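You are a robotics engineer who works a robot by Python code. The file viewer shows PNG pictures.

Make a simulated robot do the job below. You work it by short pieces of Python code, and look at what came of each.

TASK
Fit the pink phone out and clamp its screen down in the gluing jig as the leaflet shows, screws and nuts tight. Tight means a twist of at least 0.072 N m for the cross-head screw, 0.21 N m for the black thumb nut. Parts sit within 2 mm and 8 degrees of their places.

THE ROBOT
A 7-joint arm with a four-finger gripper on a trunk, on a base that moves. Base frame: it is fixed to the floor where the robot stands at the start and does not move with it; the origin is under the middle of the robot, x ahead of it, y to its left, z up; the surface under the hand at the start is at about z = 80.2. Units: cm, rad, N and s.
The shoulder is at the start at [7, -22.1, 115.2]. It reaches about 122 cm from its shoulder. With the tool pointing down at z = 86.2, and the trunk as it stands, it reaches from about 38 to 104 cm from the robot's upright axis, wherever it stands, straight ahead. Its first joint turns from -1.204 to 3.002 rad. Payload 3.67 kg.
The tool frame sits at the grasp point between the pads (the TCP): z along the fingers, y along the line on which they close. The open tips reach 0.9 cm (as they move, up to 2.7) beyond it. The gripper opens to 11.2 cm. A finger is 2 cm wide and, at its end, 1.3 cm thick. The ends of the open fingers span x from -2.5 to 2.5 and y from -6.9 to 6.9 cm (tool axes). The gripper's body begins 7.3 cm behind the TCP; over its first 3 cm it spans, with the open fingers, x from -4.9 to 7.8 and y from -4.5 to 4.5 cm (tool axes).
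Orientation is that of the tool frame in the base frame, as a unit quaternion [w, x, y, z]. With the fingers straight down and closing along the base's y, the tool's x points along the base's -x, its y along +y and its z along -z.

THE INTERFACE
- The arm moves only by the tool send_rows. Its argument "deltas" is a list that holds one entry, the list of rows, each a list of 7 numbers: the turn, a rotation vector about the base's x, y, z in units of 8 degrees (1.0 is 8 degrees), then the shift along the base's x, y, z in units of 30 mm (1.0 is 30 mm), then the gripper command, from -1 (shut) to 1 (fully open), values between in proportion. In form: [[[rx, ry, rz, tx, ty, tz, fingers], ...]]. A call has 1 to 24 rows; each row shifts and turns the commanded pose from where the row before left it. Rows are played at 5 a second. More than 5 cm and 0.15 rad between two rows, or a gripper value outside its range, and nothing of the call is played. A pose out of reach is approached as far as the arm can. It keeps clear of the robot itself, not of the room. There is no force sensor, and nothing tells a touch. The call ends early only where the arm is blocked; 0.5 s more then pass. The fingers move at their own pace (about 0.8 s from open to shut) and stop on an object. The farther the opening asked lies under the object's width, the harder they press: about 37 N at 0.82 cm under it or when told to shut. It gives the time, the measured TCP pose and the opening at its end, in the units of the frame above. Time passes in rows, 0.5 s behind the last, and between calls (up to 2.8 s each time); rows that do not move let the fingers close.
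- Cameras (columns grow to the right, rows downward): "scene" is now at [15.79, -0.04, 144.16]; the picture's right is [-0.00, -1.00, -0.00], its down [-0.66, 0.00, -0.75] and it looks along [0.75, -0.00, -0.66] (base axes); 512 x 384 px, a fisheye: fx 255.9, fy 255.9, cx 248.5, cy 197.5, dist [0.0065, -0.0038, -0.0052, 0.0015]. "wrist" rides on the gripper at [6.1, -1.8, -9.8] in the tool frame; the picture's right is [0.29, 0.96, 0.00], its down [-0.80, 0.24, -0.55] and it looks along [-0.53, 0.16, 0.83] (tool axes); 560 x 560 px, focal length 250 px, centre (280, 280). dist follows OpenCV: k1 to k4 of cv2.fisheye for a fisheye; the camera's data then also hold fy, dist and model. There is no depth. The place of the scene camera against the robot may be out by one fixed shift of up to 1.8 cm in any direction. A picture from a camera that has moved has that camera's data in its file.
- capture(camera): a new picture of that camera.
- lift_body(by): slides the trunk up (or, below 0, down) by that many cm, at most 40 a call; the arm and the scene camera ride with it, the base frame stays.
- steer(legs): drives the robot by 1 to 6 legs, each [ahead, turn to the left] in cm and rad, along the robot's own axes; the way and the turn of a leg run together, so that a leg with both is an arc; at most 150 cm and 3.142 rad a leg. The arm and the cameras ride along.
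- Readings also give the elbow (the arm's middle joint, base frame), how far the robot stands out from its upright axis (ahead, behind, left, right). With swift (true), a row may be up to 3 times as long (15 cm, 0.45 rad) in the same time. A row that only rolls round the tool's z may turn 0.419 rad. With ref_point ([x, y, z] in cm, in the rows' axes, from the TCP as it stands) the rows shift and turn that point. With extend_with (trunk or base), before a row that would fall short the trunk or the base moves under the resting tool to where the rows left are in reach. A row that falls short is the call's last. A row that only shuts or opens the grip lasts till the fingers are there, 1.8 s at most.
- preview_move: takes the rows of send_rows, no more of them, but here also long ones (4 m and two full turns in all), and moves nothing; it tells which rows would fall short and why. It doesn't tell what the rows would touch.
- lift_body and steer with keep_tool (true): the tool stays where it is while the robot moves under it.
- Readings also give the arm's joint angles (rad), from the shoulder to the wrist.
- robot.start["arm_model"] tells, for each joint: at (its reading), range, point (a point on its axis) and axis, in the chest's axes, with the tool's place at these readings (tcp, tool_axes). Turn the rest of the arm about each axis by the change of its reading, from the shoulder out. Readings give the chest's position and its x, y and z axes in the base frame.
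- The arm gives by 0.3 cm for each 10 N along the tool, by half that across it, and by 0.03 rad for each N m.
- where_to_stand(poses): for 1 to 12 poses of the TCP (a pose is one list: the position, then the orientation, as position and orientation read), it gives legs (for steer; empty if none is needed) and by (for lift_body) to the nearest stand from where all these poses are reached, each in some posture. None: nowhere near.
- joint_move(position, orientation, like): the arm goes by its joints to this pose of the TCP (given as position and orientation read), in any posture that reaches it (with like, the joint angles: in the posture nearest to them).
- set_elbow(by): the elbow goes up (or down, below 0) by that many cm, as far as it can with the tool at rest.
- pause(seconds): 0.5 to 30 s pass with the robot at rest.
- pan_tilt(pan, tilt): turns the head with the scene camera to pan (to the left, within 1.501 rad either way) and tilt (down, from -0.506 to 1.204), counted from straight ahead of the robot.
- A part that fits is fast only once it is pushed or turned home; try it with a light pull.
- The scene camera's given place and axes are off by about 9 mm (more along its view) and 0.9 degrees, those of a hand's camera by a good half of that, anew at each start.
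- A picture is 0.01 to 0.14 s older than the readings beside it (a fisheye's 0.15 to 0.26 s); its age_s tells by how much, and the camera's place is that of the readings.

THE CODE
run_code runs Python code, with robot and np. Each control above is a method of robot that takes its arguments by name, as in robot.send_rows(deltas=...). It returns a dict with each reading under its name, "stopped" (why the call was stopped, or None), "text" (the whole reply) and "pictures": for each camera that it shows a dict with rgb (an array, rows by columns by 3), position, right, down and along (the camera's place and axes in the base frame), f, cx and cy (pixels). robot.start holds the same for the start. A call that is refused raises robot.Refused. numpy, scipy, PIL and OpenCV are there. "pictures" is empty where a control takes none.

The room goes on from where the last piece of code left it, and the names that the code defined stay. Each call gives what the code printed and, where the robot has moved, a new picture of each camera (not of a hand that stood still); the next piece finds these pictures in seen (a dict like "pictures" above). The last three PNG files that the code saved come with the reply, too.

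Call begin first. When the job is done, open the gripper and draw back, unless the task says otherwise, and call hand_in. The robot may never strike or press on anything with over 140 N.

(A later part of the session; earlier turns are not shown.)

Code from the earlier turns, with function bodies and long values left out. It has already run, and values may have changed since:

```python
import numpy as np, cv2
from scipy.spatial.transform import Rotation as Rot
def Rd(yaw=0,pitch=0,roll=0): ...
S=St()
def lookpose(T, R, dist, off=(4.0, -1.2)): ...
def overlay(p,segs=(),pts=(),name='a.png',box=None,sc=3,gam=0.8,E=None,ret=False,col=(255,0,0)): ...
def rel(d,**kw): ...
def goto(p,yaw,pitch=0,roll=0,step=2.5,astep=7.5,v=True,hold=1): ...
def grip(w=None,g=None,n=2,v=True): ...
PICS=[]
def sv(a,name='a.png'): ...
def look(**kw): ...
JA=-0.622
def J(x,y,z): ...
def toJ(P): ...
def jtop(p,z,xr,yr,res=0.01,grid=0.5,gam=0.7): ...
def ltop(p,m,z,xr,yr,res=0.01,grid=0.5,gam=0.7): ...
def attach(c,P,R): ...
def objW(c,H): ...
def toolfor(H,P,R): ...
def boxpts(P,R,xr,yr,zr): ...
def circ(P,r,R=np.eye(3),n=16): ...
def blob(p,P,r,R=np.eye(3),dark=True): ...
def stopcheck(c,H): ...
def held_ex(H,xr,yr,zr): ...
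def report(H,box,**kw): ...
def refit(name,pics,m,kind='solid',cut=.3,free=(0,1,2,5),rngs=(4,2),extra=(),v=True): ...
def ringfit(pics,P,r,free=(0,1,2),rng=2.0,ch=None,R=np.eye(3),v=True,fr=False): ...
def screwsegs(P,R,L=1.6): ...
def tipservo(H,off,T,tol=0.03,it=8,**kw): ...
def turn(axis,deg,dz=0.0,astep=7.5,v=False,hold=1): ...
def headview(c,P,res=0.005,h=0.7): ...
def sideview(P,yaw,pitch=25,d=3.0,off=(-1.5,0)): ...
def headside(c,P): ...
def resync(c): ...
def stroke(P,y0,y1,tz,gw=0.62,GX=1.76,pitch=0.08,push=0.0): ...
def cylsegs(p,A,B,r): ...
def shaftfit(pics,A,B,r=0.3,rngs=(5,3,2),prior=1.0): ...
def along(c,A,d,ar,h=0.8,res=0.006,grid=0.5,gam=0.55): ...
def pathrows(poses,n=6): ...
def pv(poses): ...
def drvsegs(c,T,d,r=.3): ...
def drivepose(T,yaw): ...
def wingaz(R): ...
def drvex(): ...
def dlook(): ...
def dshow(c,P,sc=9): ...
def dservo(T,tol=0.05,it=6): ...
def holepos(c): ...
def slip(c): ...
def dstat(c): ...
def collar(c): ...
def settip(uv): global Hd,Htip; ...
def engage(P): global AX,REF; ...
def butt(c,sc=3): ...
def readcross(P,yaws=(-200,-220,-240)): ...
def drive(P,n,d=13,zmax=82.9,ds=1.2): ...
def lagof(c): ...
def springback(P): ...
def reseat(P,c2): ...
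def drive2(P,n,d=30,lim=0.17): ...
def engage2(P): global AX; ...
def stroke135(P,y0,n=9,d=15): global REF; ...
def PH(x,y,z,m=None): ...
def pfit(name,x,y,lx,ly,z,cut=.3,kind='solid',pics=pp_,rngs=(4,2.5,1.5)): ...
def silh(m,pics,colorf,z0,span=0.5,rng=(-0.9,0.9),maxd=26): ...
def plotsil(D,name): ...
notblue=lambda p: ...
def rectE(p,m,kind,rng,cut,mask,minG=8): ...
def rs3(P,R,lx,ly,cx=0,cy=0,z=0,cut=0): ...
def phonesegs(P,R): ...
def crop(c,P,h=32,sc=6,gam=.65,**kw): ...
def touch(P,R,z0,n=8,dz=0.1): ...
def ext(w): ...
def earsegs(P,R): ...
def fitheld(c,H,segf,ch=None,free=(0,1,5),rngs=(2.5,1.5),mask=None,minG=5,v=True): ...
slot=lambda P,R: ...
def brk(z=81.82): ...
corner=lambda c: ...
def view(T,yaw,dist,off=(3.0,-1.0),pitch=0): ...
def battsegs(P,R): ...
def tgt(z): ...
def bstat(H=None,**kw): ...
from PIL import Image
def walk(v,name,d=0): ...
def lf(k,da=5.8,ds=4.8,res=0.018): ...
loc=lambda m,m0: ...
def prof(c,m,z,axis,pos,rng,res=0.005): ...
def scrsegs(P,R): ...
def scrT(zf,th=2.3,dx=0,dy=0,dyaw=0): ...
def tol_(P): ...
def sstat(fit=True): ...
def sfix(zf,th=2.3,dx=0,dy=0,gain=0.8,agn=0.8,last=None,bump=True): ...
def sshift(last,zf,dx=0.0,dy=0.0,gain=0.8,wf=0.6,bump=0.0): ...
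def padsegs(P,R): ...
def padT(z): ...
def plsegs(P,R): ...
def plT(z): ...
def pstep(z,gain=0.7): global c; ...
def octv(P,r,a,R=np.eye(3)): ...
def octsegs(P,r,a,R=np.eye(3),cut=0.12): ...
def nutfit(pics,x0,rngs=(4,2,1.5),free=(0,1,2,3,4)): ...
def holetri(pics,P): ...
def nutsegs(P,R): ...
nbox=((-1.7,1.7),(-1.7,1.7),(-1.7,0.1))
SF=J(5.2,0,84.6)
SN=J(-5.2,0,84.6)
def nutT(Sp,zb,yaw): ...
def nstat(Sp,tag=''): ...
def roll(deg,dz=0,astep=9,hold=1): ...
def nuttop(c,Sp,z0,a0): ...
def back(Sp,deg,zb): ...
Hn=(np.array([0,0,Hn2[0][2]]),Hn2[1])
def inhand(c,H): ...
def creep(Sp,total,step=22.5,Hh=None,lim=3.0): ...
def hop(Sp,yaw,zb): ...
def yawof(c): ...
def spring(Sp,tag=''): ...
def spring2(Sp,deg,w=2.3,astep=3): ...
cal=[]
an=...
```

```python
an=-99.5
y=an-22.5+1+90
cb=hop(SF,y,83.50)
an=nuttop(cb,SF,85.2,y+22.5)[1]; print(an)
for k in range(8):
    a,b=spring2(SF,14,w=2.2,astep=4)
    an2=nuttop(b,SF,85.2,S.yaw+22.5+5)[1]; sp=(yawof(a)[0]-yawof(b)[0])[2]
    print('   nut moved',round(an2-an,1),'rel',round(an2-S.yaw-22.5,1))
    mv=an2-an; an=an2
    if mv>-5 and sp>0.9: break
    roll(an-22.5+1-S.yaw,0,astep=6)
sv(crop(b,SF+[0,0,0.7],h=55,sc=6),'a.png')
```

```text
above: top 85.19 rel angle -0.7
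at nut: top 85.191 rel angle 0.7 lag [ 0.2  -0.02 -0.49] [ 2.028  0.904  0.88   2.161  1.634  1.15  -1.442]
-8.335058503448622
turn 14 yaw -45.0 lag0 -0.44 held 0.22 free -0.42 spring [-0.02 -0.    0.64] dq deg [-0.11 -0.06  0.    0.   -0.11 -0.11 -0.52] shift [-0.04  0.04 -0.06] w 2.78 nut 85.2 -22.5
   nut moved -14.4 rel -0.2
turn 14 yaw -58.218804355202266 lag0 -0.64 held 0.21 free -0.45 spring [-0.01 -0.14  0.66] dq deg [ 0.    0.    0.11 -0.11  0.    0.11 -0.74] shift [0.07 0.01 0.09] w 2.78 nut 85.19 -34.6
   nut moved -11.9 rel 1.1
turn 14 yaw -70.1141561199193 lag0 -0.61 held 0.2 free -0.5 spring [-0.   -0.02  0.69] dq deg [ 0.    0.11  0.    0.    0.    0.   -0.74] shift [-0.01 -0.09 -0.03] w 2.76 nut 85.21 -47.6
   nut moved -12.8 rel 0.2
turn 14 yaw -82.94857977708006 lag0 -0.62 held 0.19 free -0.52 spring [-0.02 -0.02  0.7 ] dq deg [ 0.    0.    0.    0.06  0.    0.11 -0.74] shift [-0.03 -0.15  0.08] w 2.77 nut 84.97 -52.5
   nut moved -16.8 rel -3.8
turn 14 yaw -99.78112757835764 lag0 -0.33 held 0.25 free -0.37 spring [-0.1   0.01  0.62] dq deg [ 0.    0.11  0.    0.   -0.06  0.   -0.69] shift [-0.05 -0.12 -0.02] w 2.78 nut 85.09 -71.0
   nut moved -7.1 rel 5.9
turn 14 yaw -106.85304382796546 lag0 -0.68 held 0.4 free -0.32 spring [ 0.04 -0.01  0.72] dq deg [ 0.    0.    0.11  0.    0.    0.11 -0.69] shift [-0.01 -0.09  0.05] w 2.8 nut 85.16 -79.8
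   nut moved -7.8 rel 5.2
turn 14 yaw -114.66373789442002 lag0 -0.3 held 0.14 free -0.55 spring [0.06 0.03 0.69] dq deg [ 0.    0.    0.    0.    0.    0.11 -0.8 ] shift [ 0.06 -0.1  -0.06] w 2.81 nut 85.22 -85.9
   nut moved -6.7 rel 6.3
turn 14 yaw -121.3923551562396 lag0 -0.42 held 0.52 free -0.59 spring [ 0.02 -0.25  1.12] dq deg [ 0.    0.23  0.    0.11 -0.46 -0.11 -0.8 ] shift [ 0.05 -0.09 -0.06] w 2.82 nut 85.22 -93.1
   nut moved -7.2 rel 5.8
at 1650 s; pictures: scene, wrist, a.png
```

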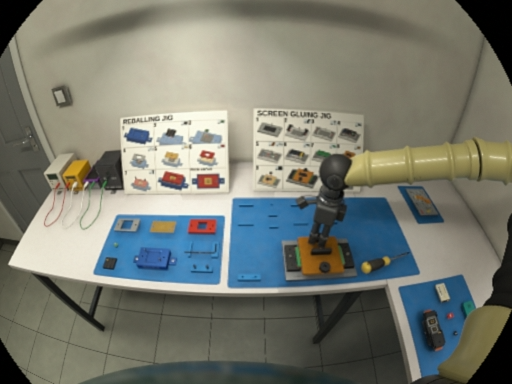

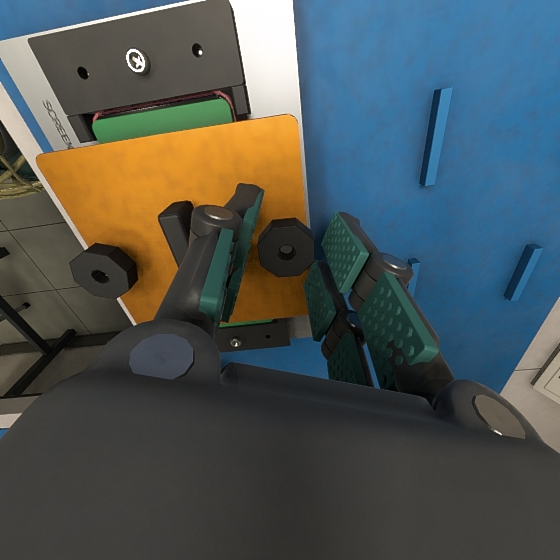

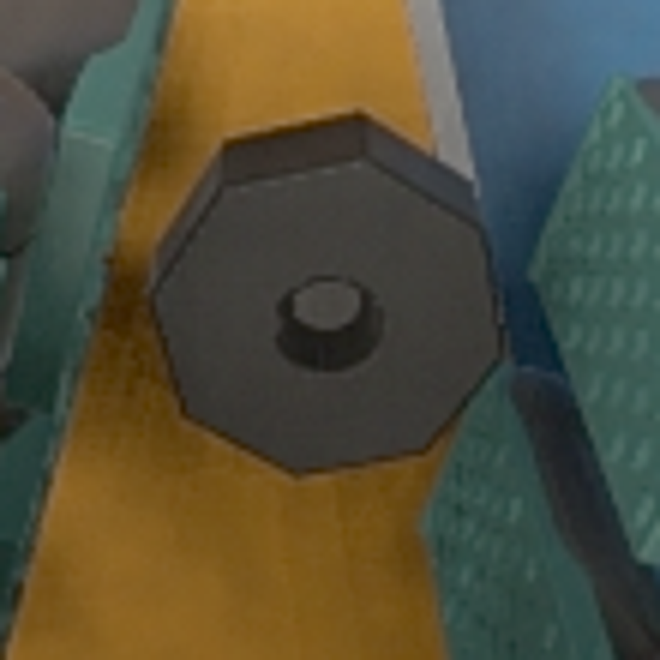

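```python
rel([0,0,4],step=1.3,v=False); grip(11.2,n=3,v=False)
for i in range(244,425):
    p=PICS[i]
    try:
        l=Rot.from_matrix(p['tR']@p['cR'].T).as_rotvec(degrees=True); lm=Rot.from_matrix(p['mR']@p['cR'].T).as_rotvec(degrees=True)
        y=np.degrees(np.arctan2(-p['cR'][1,0],-p['cR'][0,0])); y2=np.degrees(np.arctan2(p['cR'][1,1],p['cR'][0,1]))
        print(i,'t',round(p['t'],1),'w',p['w'],'az',round(y2,1),'cp',p['cp'].round(2).tolist(),'d',(p['tp']-p['cp']).round(2).tolist(),'lag',l.round(2).tolist(),round(lm[2],2))
    except Exception as e: print(i,e)
```

```text
84] -0.88
351 t 750.6 w 3.36 az -84.0 cp [33.95, -77.4, 100.63] d [-0.06, -0.16, -0.13] lag [-0.48, -0.04, -0.87] -0.89
352 t 751.8 w 3.36 az -84.0 cp [33.95, -77.4, 99.98] d [-0.16, -0.08, 0.13] lag [-0.32, -0.01, -0.79] -0.77
353 t 753.8 w 3.36 az -114.0 cp [33.88, -78.49, 99.98] d [-0.15, -0.11, 0.13] lag [-0.01, 0.05, -0.75] -0.79
354 t 754.2 w 3.36 az -114.0 cp [33.88, -78.49, 100.23] d [-0.14, -0.09, -0.11] lag [-0.15, -0.01, -0.83] -0.88
355 t 754.9 w 3.36 az -114.0 cp [33.88, -78.49, 100.83] d [-0.19, -0.09, -0.02] lag [-0.76, 0.12, -0.71] -0.71
356 t 754.9 w 3.36 az -114.0 cp [33.88, -78.49, 100.83] d [-0.19, -0.09, -0.02] lag [-0.76, 0.12, -0.71] -0.71
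357 t 755.6 w 3.36 az -114.0 cp [33.95, -78.4, 100.6] d [-0.21, -0.12, -0.06] lag [-0.71, 0.13, -0.71] -0.73
358 t 756.6 w 3.36 az -114.0 cp [33.95, -78.4, 99.92] d [-0.11, -0.07, 0.19] lag [-0.47, 0.35, -0.71] -0.71
359 t 758.7 w 3.36 az -144.0 cp [33.42, -79.28, 99.92] d [-0.07, -0.12, 0.19] lag [-0.05, 0.7, -0.95] -0.95
360 t 759.4 w 3.36 az -144.0 cp [33.42, -79.28, 100.17] d [-0.14, -0.14, -0.02] lag [-0.09, 0.45, -1.01] -1.01
361 t 760.0 w 3.36 az -144.0 cp [33.42, -79.28, 100.77] d [-0.16, -0.13, 0.03] lag [-0.51, 0.44, -1.0] -1.02
362 t 761.3 w 3.36 az -150.0 cp [33.26, -79.42, 101.77] d [-0.18, -0.13, 0.03] lag [-0.39, 0.54, -0.73] -0.74
363 t 762.4 w 3.36 az -130.0 cp [33.73, -78.91, 101.77] d [-0.23, -0.06, -0.08] lag [-0.59, 0.16, -0.89] -0.91
364 t 763.6 w 3.36 az -110.0 cp [33.98, -78.27, 101.77] d [-0.11, -0.07, -0.07] lag [-0.42, 0.09, -1.02] -1.03
365 t 764.8 w 3.36 az -95.0 cp [34.03, -77.75, 101.77] d [-0.1, -0.05, -0.06] lag [-0.76, -0.04, -0.62] -0.64
366 t 769.0 w 3.36 az 36.0 cp [30.66, -76.43, 101.77] d [-0.15, -0.09, -0.1] lag [0.45, -0.79, -0.77] -0.78
367 t 769.8 w 3.36 az 36.0 cp [30.48, -76.44, 100.78] d [-0.13, -0.12, -0.13] lag [0.45, -0.73, -0.8] -0.8
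368 t 771.0 w 3.36 az 36.0 cp [30.46, -76.41, 100.66] d [-0.14, -0.04, -0.03] lag [0.47, -0.72, -0.83] -0.83
369 t 772.2 w 3.36 az 36.0 cp [30.46, -76.48, 100.56] d [-0.15, -0.11, -0.11] lag [0.46, -0.73, -0.84] -0.84
370 t 773.3 w 3.36 az 36.0 cp [30.47, -76.42, 100.61] d [-0.11, -0.08, -0.13] lag [0.5, -0.7, -0.82] -0.83
371 t 774.8 w 3.36 az 36.0 cp [30.47, -76.42, 99.97] d [-0.17, 0.02, 0.11] lag [-0.21, -0.72, -0.92] -0.92
372 t 776.2 w 3.36 az 21.0 cp [30.9, -76.09, 99.97] d [-0.12, 0.04, 0.14] lag [-0.22, -0.56, -1.0] -1.03
373 t 777.4 w 3.36 az 6.0 cp [31.4, -75.89, 99.97] d [-0.19, 0.03, 0.13] lag [-0.26, -0.77, -0.85] -0.88
374 t 778.6 w 3.36 az -9.0 cp [31.94, -75.82, 99.97] d [-0.16, 0.03, 0.14] lag [-0.34, -0.63, -0.55] -0.6
375 t 779.8 w 3.36 az -24.0 cp [32.48, -75.89, 99.97] d [-0.18, 0.02, 0.14] lag [-0.42, -0.69, -0.64] -0.65
376 t 781.0 w 3.36 az -39.0 cp [32.98, -76.1, 99.97] d [-0.16, -0.04, 0.13] lag [-0.36, -0.56, -0.57] -0.56
377 t 782.3 w 3.36 az -54.0 cp [33.41, -76.43, 99.97] d [-0.14, -0.01, 0.12] lag [-0.58, -0.37, -0.74] -0.76
378 t 783.8 w 3.36 az -69.0 cp [33.74, -76.86, 99.97] d [-0.04, -0.05, 0.11] lag [-0.53, 0.05, -0.69] -0.69
379 t 784.9 w 3.36 az -84.0 cp [33.95, -77.36, 99.97] d [-0.07, -0.08, 0.12] lag [-0.39, 0.09, -0.35] -0.36
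380 t 786.4 w 3.36 az -99.0 cp [34.02, -77.9, 99.97] d [-0.11, -0.12, 0.17] lag [-0.29, 0.03, -0.59] -0.56
381 t 786.9 w 3.36 az -99.0 cp [34.02, -77.9, 100.22] d [-0.1, -0.12, -0.09] lag [-0.32, 0.03, -0.55] -0.52
382 t 787.7 w 3.36 az -99.0 cp [34.02, -77.9, 100.47] d [-0.11, -0.11, -0.04] lag [-0.75, -0.22, -0.7] -0.69
383 t 788.3 w 3.36 az -99.0 cp [34.02, -77.9, 100.72] d [-0.04, -0.01, -0.05] lag [-0.82, -0.13, -0.72] -0.75
384 t 790.5 w 3.36 az -130.0 cp [33.72, -78.97, 101.72] d [-0.1, -0.07, -0.17] lag [-0.72, 0.77, -0.78] -0.79
385 t 791.4 w 3.36 az -115.0 cp [33.94, -78.47, 101.72] d [-0.07, -0.12, -0.13] lag [-0.65, 0.43, -0.99] -0.99
386 t 792.4 w 3.36 az -95.0 cp [34.01, -77.75, 101.72] d [-0.07, -0.12, -0.07] lag [-0.5, 0.16, -1.0] -0.99
387 t 795.7 w 3.36 az -9.0 cp [31.94, -75.82, 101.72] d [-0.11, 0.06, -0.03] lag [-0.07, -0.78, -0.98] -0.98
388 t 796.7 w 3.36 az -9.0 cp [31.92, -75.96, 100.72] d [-0.15, -0.05, -0.09] lag [-0.07, -0.81, -1.06] -1.08
389 t 797.6 w 3.36 az -9.0 cp [31.95, -75.89, 100.62] d [-0.09, -0.06, -0.05] lag [-0.09, -0.72, -1.04] -1.03
390 t 798.9 w 3.36 az -9.0 cp [31.95, -75.89, 99.89] d [-0.13, 0.0, 0.29] lag [-0.05, -0.57, -0.83] -0.79
391 t 800.1 w 3.36 az -24.0 cp [32.48, -75.96, 99.89] d [-0.19, 0.04, 0.31] lag [-0.35, -0.66, -0.6] -0.62
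392 t 801.2 w 3.36 az -39.0 cp [32.96, -76.17, 99.89] d [-0.08, 0.1, 0.31] lag [-0.67, -0.2, -0.52] -0.53
393 t 802.6 w 3.36 az -54.0 cp [33.38, -76.5, 99.89] d [-0.14, 0.06, 0.34] lag [-0.6, -0.39, -0.94] -0.94
394 t 803.8 w 3.36 az -69.0 cp [33.7, -76.93, 99.89] d [-0.1, -0.01, 0.32] lag [-0.43, -0.08, -0.8] -0.78
395 t 804.9 w 3.36 az -84.0 cp [33.89, -77.42, 99.89] d [-0.03, 0.03, 0.33] lag [-0.5, 0.21, -0.52] -0.61
396 t 806.2 w 3.36 az -99.0 cp [33.95, -77.95, 99.89] d [-0.11, -0.06, 0.25] lag [-0.22, 0.1, -0.93] -0.93
397 t 807.4 w 3.36 az -114.0 cp [33.88, -78.47, 99.89] d [-0.15, -0.06, 0.23] lag [-0.04, 0.07, -0.24] -0.29
398 t 808.7 w 3.36 az -129.0 cp [33.66, -78.96, 99.89] d [-0.06, -0.03, 0.22] lag [-0.09, 0.42, -0.3] -0.29
399 t 809.9 w 3.36 az -144.0 cp [33.34, -79.38, 99.89] d [-0.1, -0.02, 0.22] lag [0.07, 0.28, 0.03] 0.01
400 t 810.4 w 3.36 az -144.0 cp [33.34, -79.38, 100.14] d [-0.11, -0.02, -0.03] lag [0.03, 0.28, -0.34] -0.33
401 t 810.9 w 3.36 az -144.0 cp [33.34, -79.38, 100.39] d [-0.06, -0.02, -0.26] lag [-0.15, 0.34, -0.42] -0.44
402 t 811.8 w 3.36 az -144.0 cp [33.34, -79.38, 100.64] d [-0.14, -0.08, -0.08] lag [-0.47, 0.5, -0.66] -0.64
403 t 813.3 w 3.36 az -130.0 cp [33.65, -78.99, 101.64] d [-0.15, -0.1, -0.06] lag [-0.56, 0.32, -0.63] -0.64
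404 t 814.5 w 3.36 az -115.0 cp [33.87, -78.51, 101.64] d [-0.1, -0.01, -0.08] lag [-0.4, 0.17, -0.68] -0.68
405 t 815.8 w 3.36 az -95.0 cp [33.95, -77.81, 101.64] d [-0.12, 0.05, -0.08] lag [-0.57, -0.21, -0.88] -0.88
406 t 826.8 w 3.36 az -165.2 cp [27.41, -102.36, 86.0] d [-0.14, 0.1, -0.05] lag [0.46, -0.55, -0.63] -0.65
407 t 827.7 w 3.36 az -165.2 cp [27.37, -102.46, 84.57] d [-0.17, 0.03, -0.16] lag [0.37, -0.47, -0.65] -0.65
408 t 828.7 w 3.36 az -165.2 cp [27.37, -102.43, 84.15] d [-0.19, 0.07, -0.11] lag [0.35, -0.52, -0.65] -0.65
409 t 831.6 w 4.97 az -165.2 cp [27.37, -102.43, 84.15] d [-0.14, 0.13, -0.09] lag [0.02, -0.57, -0.51] -0.48
410 t 833.2 w 4.97 az -165.2 cp [27.37, -102.43, 90.15] d [-0.01, 0.14, -0.17] lag [0.02, -0.51, -0.49] -0.46
411 t 843.4 w 11.14 az -0.0 cp [31.64, -91.66, 87.35] d [-0.13, -0.07, 0.0] lag [0.19, -0.4, -0.03] -0.02
412 t 846.6 w 11.14 az -0.0 cp [31.83, -74.29, 87.35] d [-0.08, -0.0, 0.04] lag [0.24, -0.38, -0.08] -0.09
413 t 851.6 w 11.14 az 90.0 cp [42.56, -66.0, 85.91] d [-0.04, 0.06, -0.02] lag [0.17, 0.15, -0.01] -0.01
414 t 853.9 w 11.14 az 90.0 cp [41.56, -74.5, 85.91] d [0.0, 0.09, -0.07] lag [0.07, 0.05, -0.04] -0.04
415 t 856.3 w 11.14 az 90.0 cp [41.56, -83.4, 85.91] d [0.01, 0.05, 0.02] lag [0.1, 0.07, 0.02] -0.04
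416 t 858.9 w 11.14 az 90.0 cp [39.56, -93.0, 85.91] d [0.07, 0.11, 0.02] lag [0.16, 0.13, 0.03] 0.07
417 t 861.8 w 11.14 az 90.0 cp [37.74, -85.9, 95.0] d [0.02, 0.04, -0.1] lag [0.23, 0.0, -0.42] -0.48
418 t 865.0 w 11.14 az -0.0 cp [35.59, -84.7, 93.0] d [-0.08, 0.04, 0.02] lag [0.26, -0.4, -0.27] -0.28
419 t 868.3 w 11.14 az -90.0 cp [31.68, -92.5, 94.0] d [-0.12, 0.08, 0.03] lag [-0.39, -0.01, -0.34] -0.35
420 t 869.9 w 11.14 az -90.0 cp [31.77, -84.5, 94.0] d [-0.17, 0.07, 0.08] lag [-0.35, -0.08, -0.29] -0.29
421 t 872.9 w 11.14 az -175.0 cp [33.64, -86.78, 93.0] d [-0.23, -0.1, 0.02] lag [0.12, -0.09, -0.22] -0.2
422 t 877.3 w 11.14 az -90.0 cp [35.54, -95.34, 87.8] d [-0.21, -0.09, 0.1] lag [-0.04, -0.01, 0.13] 0.09
423 t 881.1 w 11.14 az -90.0 cp [35.73, -77.98, 87.8] d [-0.12, -0.03, 0.13] lag [-0.09, -0.05, 0.09] 0.09
424 t 889.7 w 11.14 az 90.0 cp [27.86, -77.98, 88.15] d [0.0, 0.06, 0.08] lag [0.08, -0.07, -0.27] -0.26
at 1652 s; pictures: scene, wrist
```

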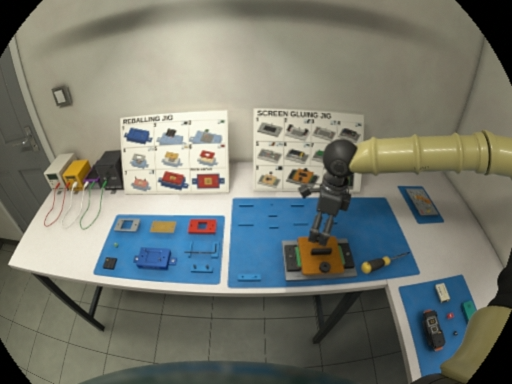

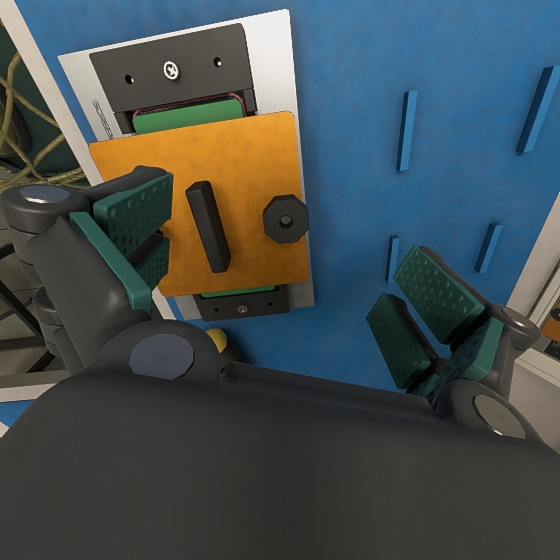

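```python
for i in range(244,351):
    p=PICS[i]
    l=Rot.from_matrix(p['tR']@p['cR'].T).as_rotvec(degrees=True); y2=np.degrees(np.arctan2(p['cR'][1,1],p['cR'][0,1]))
    print(i,'az',round(y2),'y',round(p['cp'][1]),'z',round(p['cp'][2],2),'dz',round((p['tp']-p['cp'])[2],2),'lag',round(l[2],2))
```

```text
244 az 39 y -94 z 101.38 dz 0.02 lag -0.81
245 az 39 y -94 z 101.38 dz 0.02 lag -0.81
246 az 39 y -94 z 100.65 dz -0.01 lag -0.95
247 az 39 y -94 z 100.56 dz 0.0 lag -0.88
248 az 39 y -94 z 100.54 dz -0.02 lag -0.88
249 az 39 y -94 z 100.55 dz -0.06 lag -0.91
250 az 39 y -94 z 100.38 dz -0.01 lag -0.89
251 az 39 y -94 z 100.21 dz -0.05 lag -0.91
252 az 39 y -94 z 100.04 dz 0.04 lag -0.92
253 az 39 y -94 z 99.87 dz 0.22 lag -1.06
254 az 26 y -94 z 99.87 dz 0.21 lag -1.03
255 az 13 y -93 z 99.87 dz 0.18 lag -0.85
256 az 0 y -93 z 99.87 dz 0.21 lag -0.64
257 az -13 y -93 z 99.87 dz 0.2 lag -0.83
258 az -26 y -93 z 99.87 dz 0.18 lag -0.72
259 az -39 y -94 z 99.87 dz 0.17 lag -0.42
260 az -52 y -94 z 99.87 dz 0.21 lag -0.74
261 az -67 y -94 z 99.87 dz 0.19 lag -0.46
262 az -82 y -95 z 99.87 dz 0.19 lag -0.66
263 az -97 y -95 z 99.87 dz 0.19 lag -0.59
264 az -110 y -96 z 101.57 dz -0.11 lag -0.94
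265 az -130 y -96 z 101.57 dz -0.13 lag -0.72
266 az -150 y -97 z 101.57 dz 0.03 lag -0.77
267 az -7 y -93 z 101.57 dz -0.13 lag -0.8
268 az -7 y -93 z 100.81 dz -0.11 lag -1.05
269 az -7 y -93 z 100.67 dz -0.06 lag -1.05
270 az -7 y -93 z 100.61 dz -0.06 lag -1.04
271 az -7 y -93 z 100.44 dz -0.07 lag -1.02
272 az -7 y -93 z 100.27 dz -0.07 lag -1.04
273 az -7 y -93 z 100.1 dz 0.02 lag -0.99
274 az -7 y -93 z 99.93 dz 0.13 lag -0.98
275 az -19 y -93 z 99.93 dz 0.14 lag -0.4
276 az -32 y -93 z 99.93 dz 0.13 lag -0.49
277 az -44 y -94 z 99.93 dz 0.12 lag -0.2
278 az -56 y -94 z 99.93 dz 0.11 lag -0.19
279 az -68 y -94 z 99.93 dz 0.15 lag -0.42
280 az -81 y -95 z 99.93 dz 0.14 lag -0.7
281 az -93 y -95 z 99.93 dz 0.13 lag -0.17
282 az -105 y -96 z 99.93 dz 0.14 lag -0.34
283 az -118 y -96 z 99.93 dz 0.14 lag -0.27
284 az -130 y -96 z 99.93 dz 0.11 lag -0.23
285 az -142 y -97 z 99.93 dz 0.12 lag 0.07
286 az -142 y -97 z 100.18 dz -0.11 lag -0.07
287 az -142 y -97 z 100.43 dz -0.35 lag -0.12
288 az -142 y -97 z 100.68 dz -0.11 lag -0.48
289 az -150 y -97 z 101.68 dz -0.03 lag -0.77
290 az -130 y -96 z 101.68 dz -0.12 lag -0.75
291 az -110 y -96 z 101.68 dz -0.1 lag -0.73
292 az -95 y -95 z 101.68 dz -0.14 lag -0.56
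293 az -95 y -78 z 102.14 dz -0.17 lag -0.65
294 az -95 y -78 z 102.14 dz -0.08 lag -0.65
295 az -115 y -78 z 102.14 dz -0.05 lag -0.47
296 az -135 y -79 z 102.14 dz -0.08 lag -0.69
297 az -155 y -80 z 102.14 dz -0.08 lag -0.83
298 az 36 y -76 z 102.14 dz -0.08 lag -0.99
299 az 36 y -77 z 100.88 dz -0.07 lag -1.01
300 az 36 y -77 z 100.67 dz 0.02 lag -0.92
301 az 36 y -77 z 100.57 dz -0.09 lag -1.07
302 az 36 y -77 z 100.65 dz -0.04 lag -1.06
303 az 36 y -76 z 100.62 dz -0.11 lag -0.98
304 az 36 y -76 z 100.68 dz -0.06 lag -1.0
305 az 36 y -76 z 100.51 dz -0.09 lag -0.96
306 az 36 y -76 z 100.34 dz -0.11 lag -1.04
307 az 36 y -76 z 100.17 dz 0.03 lag -0.53
308 az 36 y -76 z 100.0 dz 0.16 lag -0.47
309 az -9 y -76 z 100.0 dz 0.16 lag -0.55
310 az -9 y -76 z 100.25 dz -0.08 lag -0.6
311 az -9 y -76 z 100.85 dz -0.05 lag -0.59
312 az -9 y -76 z 100.0 dz 0.16 lag -0.68
313 az -54 y -77 z 100.0 dz 0.16 lag -0.77
314 az -54 y -77 z 100.25 dz -0.04 lag -0.86
315 az -54 y -77 z 100.85 dz -0.0 lag -0.85
316 az -54 y -77 z 100.0 dz 0.16 lag -0.82
317 az -99 y -78 z 100.0 dz 0.14 lag -0.99
318 az -99 y -78 z 100.25 dz -0.08 lag -0.97
319 az -99 y -78 z 100.85 dz -0.03 lag -0.85
320 az -99 y -78 z 100.0 dz 0.42 lag -0.79
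321 az -144 y -79 z 100.0 dz 0.12 lag -0.73
322 az -144 y -79 z 100.25 dz -0.1 lag -0.77
323 az -144 y -79 z 100.85 dz -0.07 lag -0.74
324 az 36 y -76 z 101.45 dz -0.15 lag -0.8
325 az 36 y -76 z 100.79 dz -0.18 lag -0.94
326 az 36 y -76 z 100.72 dz -0.08 lag -0.87
327 az 36 y -76 z 99.93 dz 0.25 lag -0.95
328 az 6 y -76 z 99.93 dz 0.2 lag -1.0
329 az 6 y -76 z 100.18 dz -0.04 lag -1.02
330 az 6 y -76 z 100.78 dz -0.02 lag -0.92
331 az 6 y -76 z 100.78 dz -0.02 lag -0.92
332 az 6 y -76 z 100.58 dz -0.1 lag -0.95
333 az 6 y -76 z 99.96 dz 0.18 lag -0.98
334 az -24 y -76 z 99.96 dz 0.17 lag -0.79
335 az -24 y -76 z 100.21 dz -0.07 lag -0.81
336 az -24 y -76 z 100.81 dz -0.13 lag -0.91
337 az -24 y -76 z 100.81 dz -0.12 lag -0.91
338 az -24 y -76 z 100.68 dz -0.12 lag -0.87
339 az -24 y -76 z 99.98 dz 0.14 lag -0.85
340 az -54 y -76 z 99.98 dz 0.18 lag -0.46
341 az -54 y -76 z 100.23 dz -0.09 lag -0.96
342 az -54 y -76 z 100.83 dz -0.09 lag -1.0
343 az -54 y -76 z 100.83 dz -0.09 lag -1.0
344 az -54 y -76 z 100.65 dz -0.19 lag -0.91
345 az -54 y -76 z 100.05 dz 0.09 lag -0.94
346 az -84 y -77 z 100.05 dz 0.07 lag -0.74
347 az -84 y -77 z 100.3 dz -0.12 lag -0.82
348 az -84 y -77 z 100.9 dz -0.1 lag -0.84
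349 az -84 y -77 z 100.9 dz -0.1 lag -0.84
350 az -84 y -77 z 100.67 dz -0.1 lag -0.84
at 1652 s; pictures: none, as the robot has not moved
```

```python
c=look(v=False); off=c['tp']-S.cp; print(off)
fin=[]
def view2(T,yaw,dist,pitch=0,o=(3.0,-1.0)):
    R=Rd(yaw,pitch); p=lookpose(T,R,dist,o); goto(p-off,yaw,pitch,v=False,hold=2); return look()
for y in (-90,-135,-180,-45,0): fin.append(view2(J(0,0,83.6),y,7.0))
mfin=refit('plateF',fin,np.r_[J(0,0,0)[:2],JA,12.784,11.974,83.52],'solid',0.7,free=(0,1,2,5),rngs=(3,1.5))
for Sp in (SF,SN): x=nutfit(fin,[Sp[0],Sp[1],85.2,1.47,(-93.1 if Sp is SF else -156.2)%45],rngs=(2,1.5),free=(0,1,2,4)); print(toJ(x[:3]).round(3))
sv(np.hstack([ltop(c,np.r_[J(0,0,0)[:2],JA],82.76,(-8,8),(-11,11),res=0.025,grid=1) for c in (fin[0],fin[4])]),'a.png')
# low views from the two ends
goto(J(0,-13,91)-off,-270,v=False,hold=0); goto(J(1.5,-12.5,86.8)-off,-270,28,v=False,hold=2); e1=look()
goto(J(0,-13,91)-off,-270,0,v=False,hold=0); goto(J(0,13,91)-off,-90,v=False,hold=0); goto(J(-1.5,12.5,86.8)-off,-90,28,v=False,hold=2); e2=look()
goto(J(0,13,92)-off,-90,0,v=False,hold=0)
ims=[np.rot90(overlay(e,box=(150,190,430,380),sc=4,gam=0.65,ret=True),2) for e in (e1,e2)]
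sv(np.vstack(ims),'b.png')
```

```text
[-0.33480223 -0.03834133  1.5389313 ]
loc 916 tp [ 32.854 -89.605  90.514] -cmd [-0.216  0.022  1.453] [ 0.32 -0.28 -0.37] -read [-0.05 -0.03  0.01] n 370 med 0.35 sd [0.005 0.005 0.006]
loc 917 tp [ 30.368 -89.435  90.564] -cmd [-0.289  0.02   1.503] [-0.12 -0.23 -0.64] -read [-0.07  0.   -0.  ] n 456 med 0.2 sd [0.006 0.005 0.006]
loc 918 tp [ 28.758 -87.615  90.472] -cmd [-0.313  0.012  1.411] [-0.11 -0.06 -0.51] -read [-0.   -0.06 -0.02] n 453 med 0.25 sd [0.005 0.006 0.005]
loc 919 tp [ 34.633 -88.126  90.68 ] -cmd [-0.266 -0.086  1.619] [ 0.2  -0.1  -0.33] -read [ 0.01 -0.04  0.01] n 446 med 0.35 sd [0.005 0.006 0.006]
loc 920 tp [ 34.845 -85.746  90.565] -cmd [-0.226 -0.119  1.504] [ 0.2   0.24 -0.67] -read [ 0.01 -0.03 -0.01] n 523 med 0.42 sd [0.005 0.005 0.006]
plateF jig xy z [3.3000e-02 2.3000e-02 8.3485e+01] ang -0.51 size [12.784 11.974] sd [0.001 0.001 0.019 0.003] n 993 med 0.26
nut [ 36.937 -86.742  85.174   1.47   41.826] 422 0.34
[ 5.2020e+00 -2.1000e-02  8.5174e+01]
nut [ 26.52  -86.634  85.18    1.47   23.895] 452 0.38
[-5.216e+00 -2.600e-02  8.518e+01]
loc 921 tp [ 33.135 -99.399  86.663] -cmd [-0.301 -0.257  1.402] [ 0.16  0.36 -0.35] -read [-0.02 -0.06  0.03] n 122 med 0.31 sd [0.008 0.017 0.01 ]
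loc 922 tp [ 30.405 -73.972  86.775] -cmd [-0.301  0.139  1.514] [-0.04 -0.36 -0.53] -read [-0.04 -0.03  0.02] n 227 med 0.2 sd [0.005 0.007 0.008]
at 1683 s; pictures: scene, wrist, a.png, b.png
```

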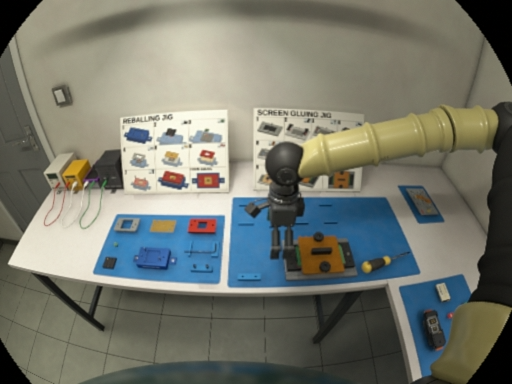

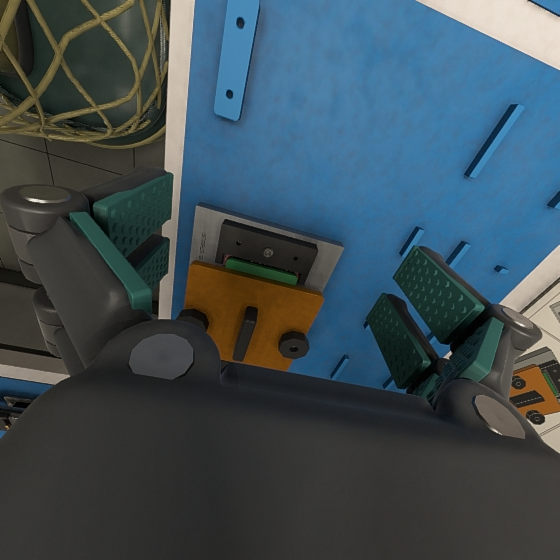

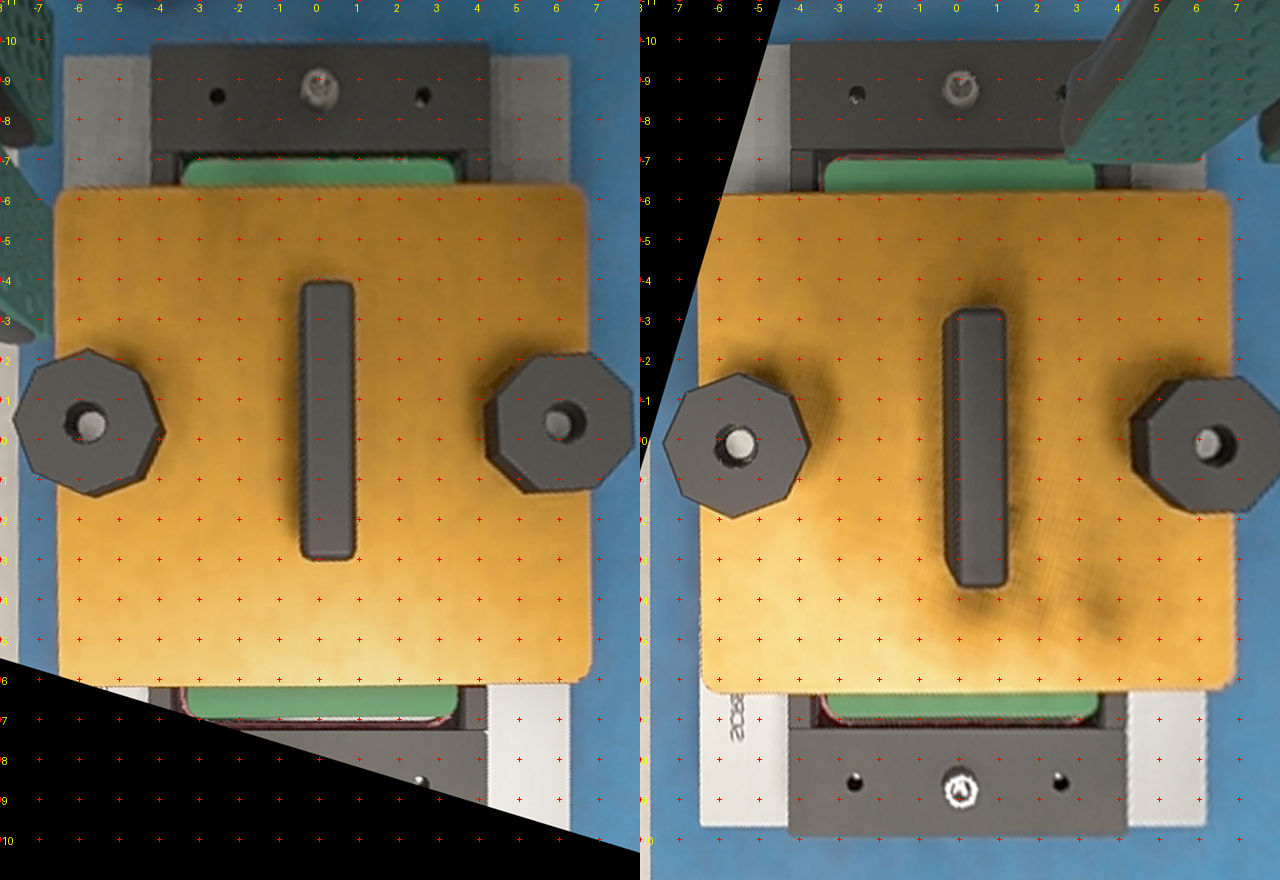

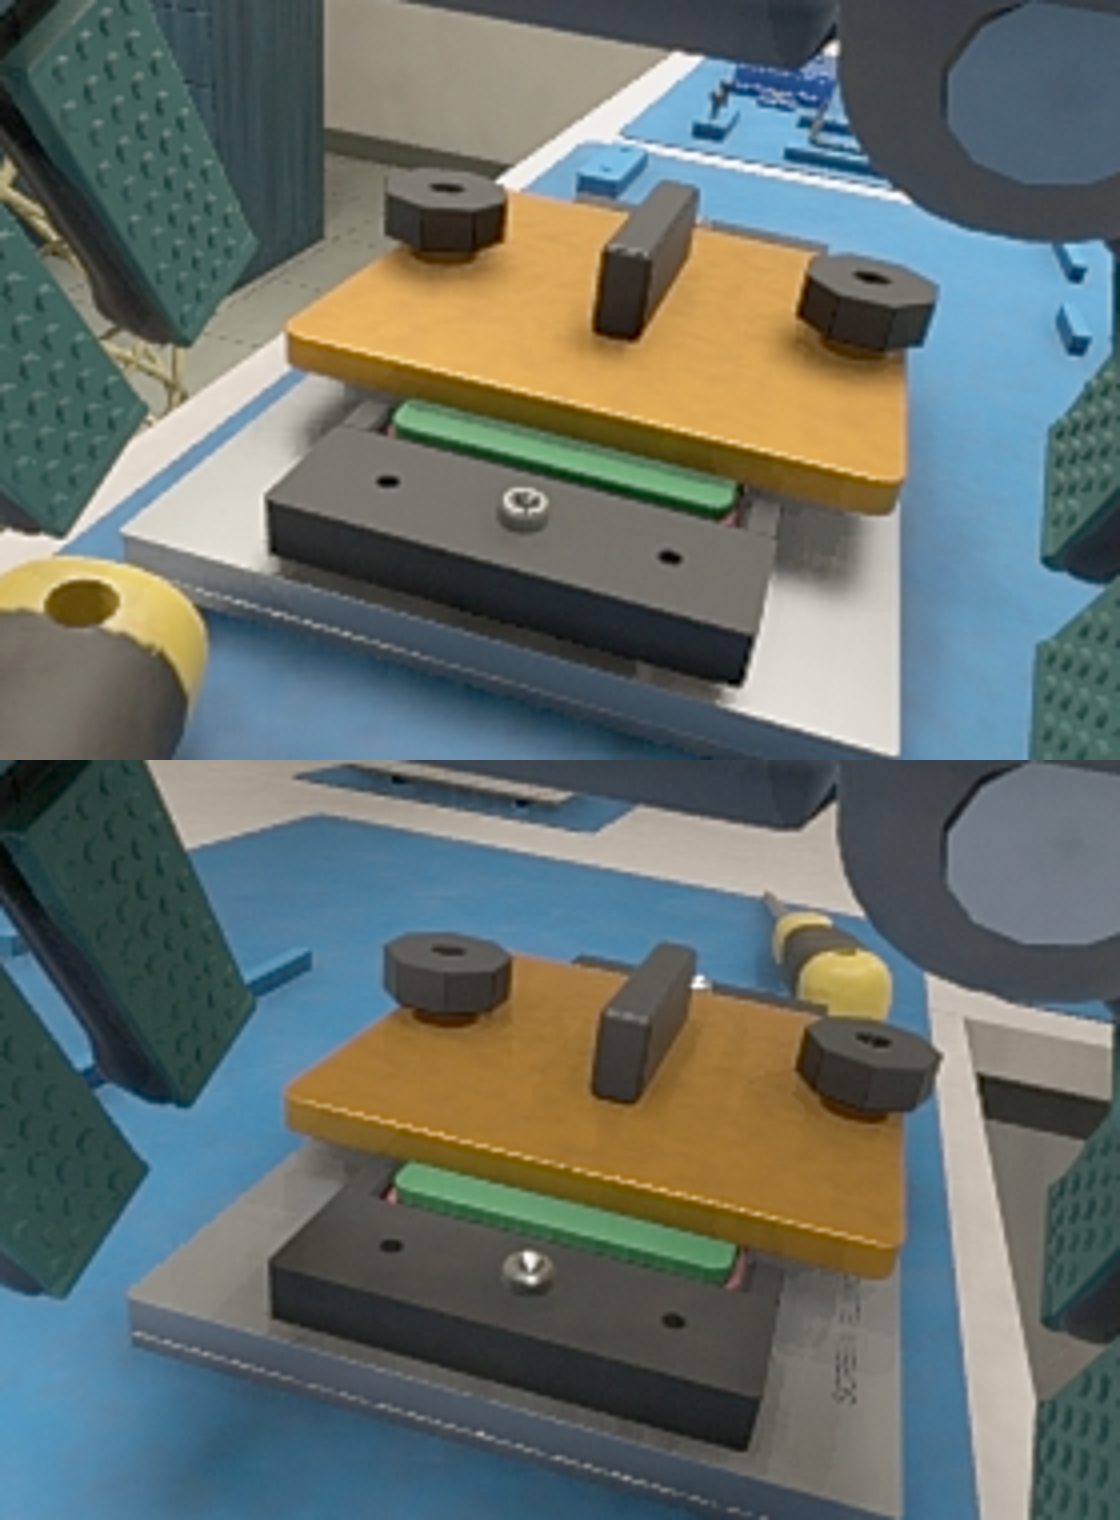

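```python
goto([32,-68,104],-45,0,hold=1)
grip(11.2,n=2)
r=robot.pause(seconds=2)
s=robot.capture(camera='scene')['pictures']['scene']
sv(np.array(Image.fromarray(s['rgb'][150:300,80:470]).resize((1560,600),Image.LANCZOS)),'a.png')
```

```text
t 1685.2 cmd [ 32. -68. 104.] [-45.   0.  -0.] dev [-0.03 -0.27  1.52] [ 0.21  0.3  -0.74] w 11.22 q [ 2.11  0.64  1.25  2.17  1.94  1.35 -0.92]
t 1685.7 cmd [ 32. -68. 104.] [-45.   0.  -0.] dev [-0.07 -0.28  1.53] [ 0.21  0.3  -0.85] w 11.22 q [ 2.11  0.64  1.25  2.18  1.94  1.35 -0.91]
at 1688 s; pictures: scene, wrist, a.png
```

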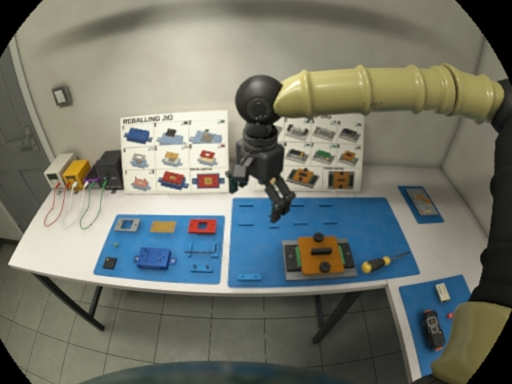

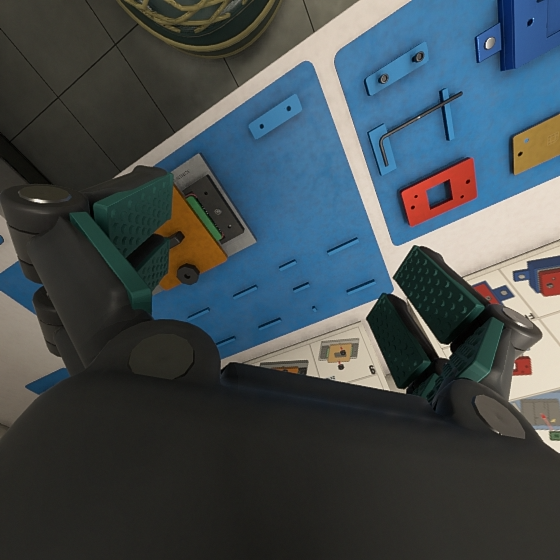

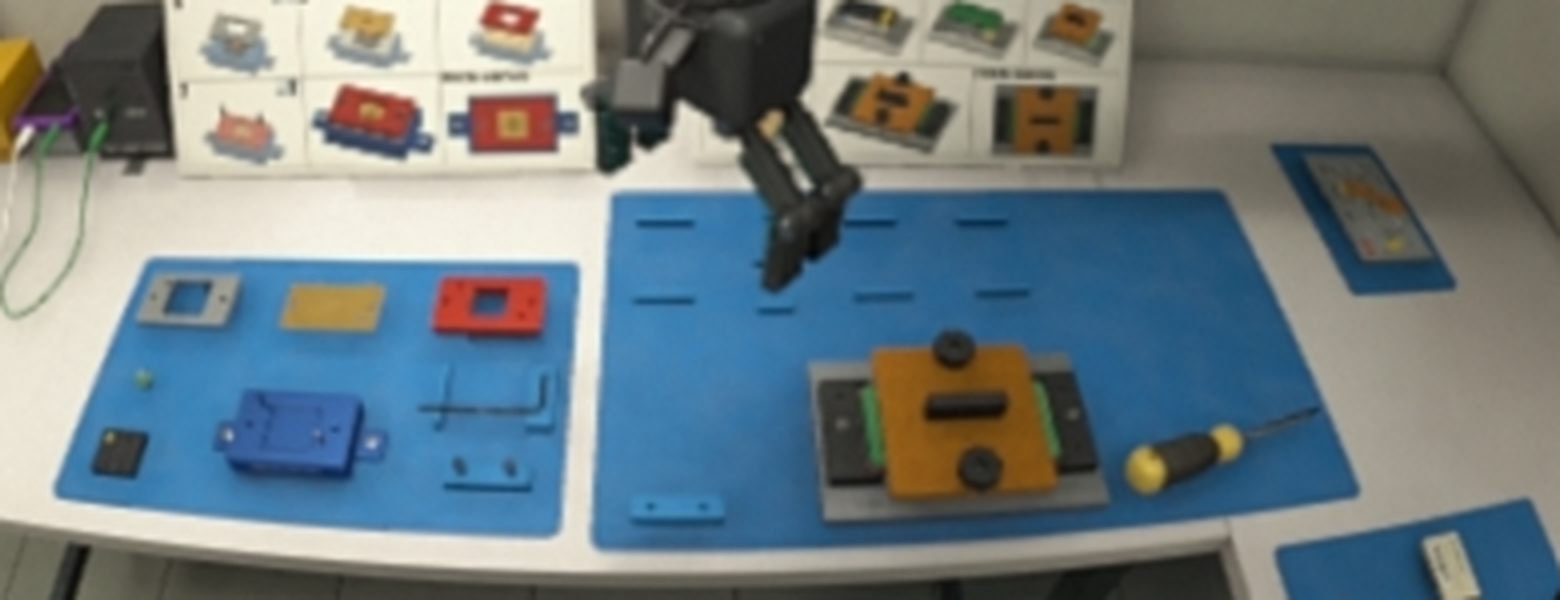

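Request:
hand_in()

```text
Handed in.
```

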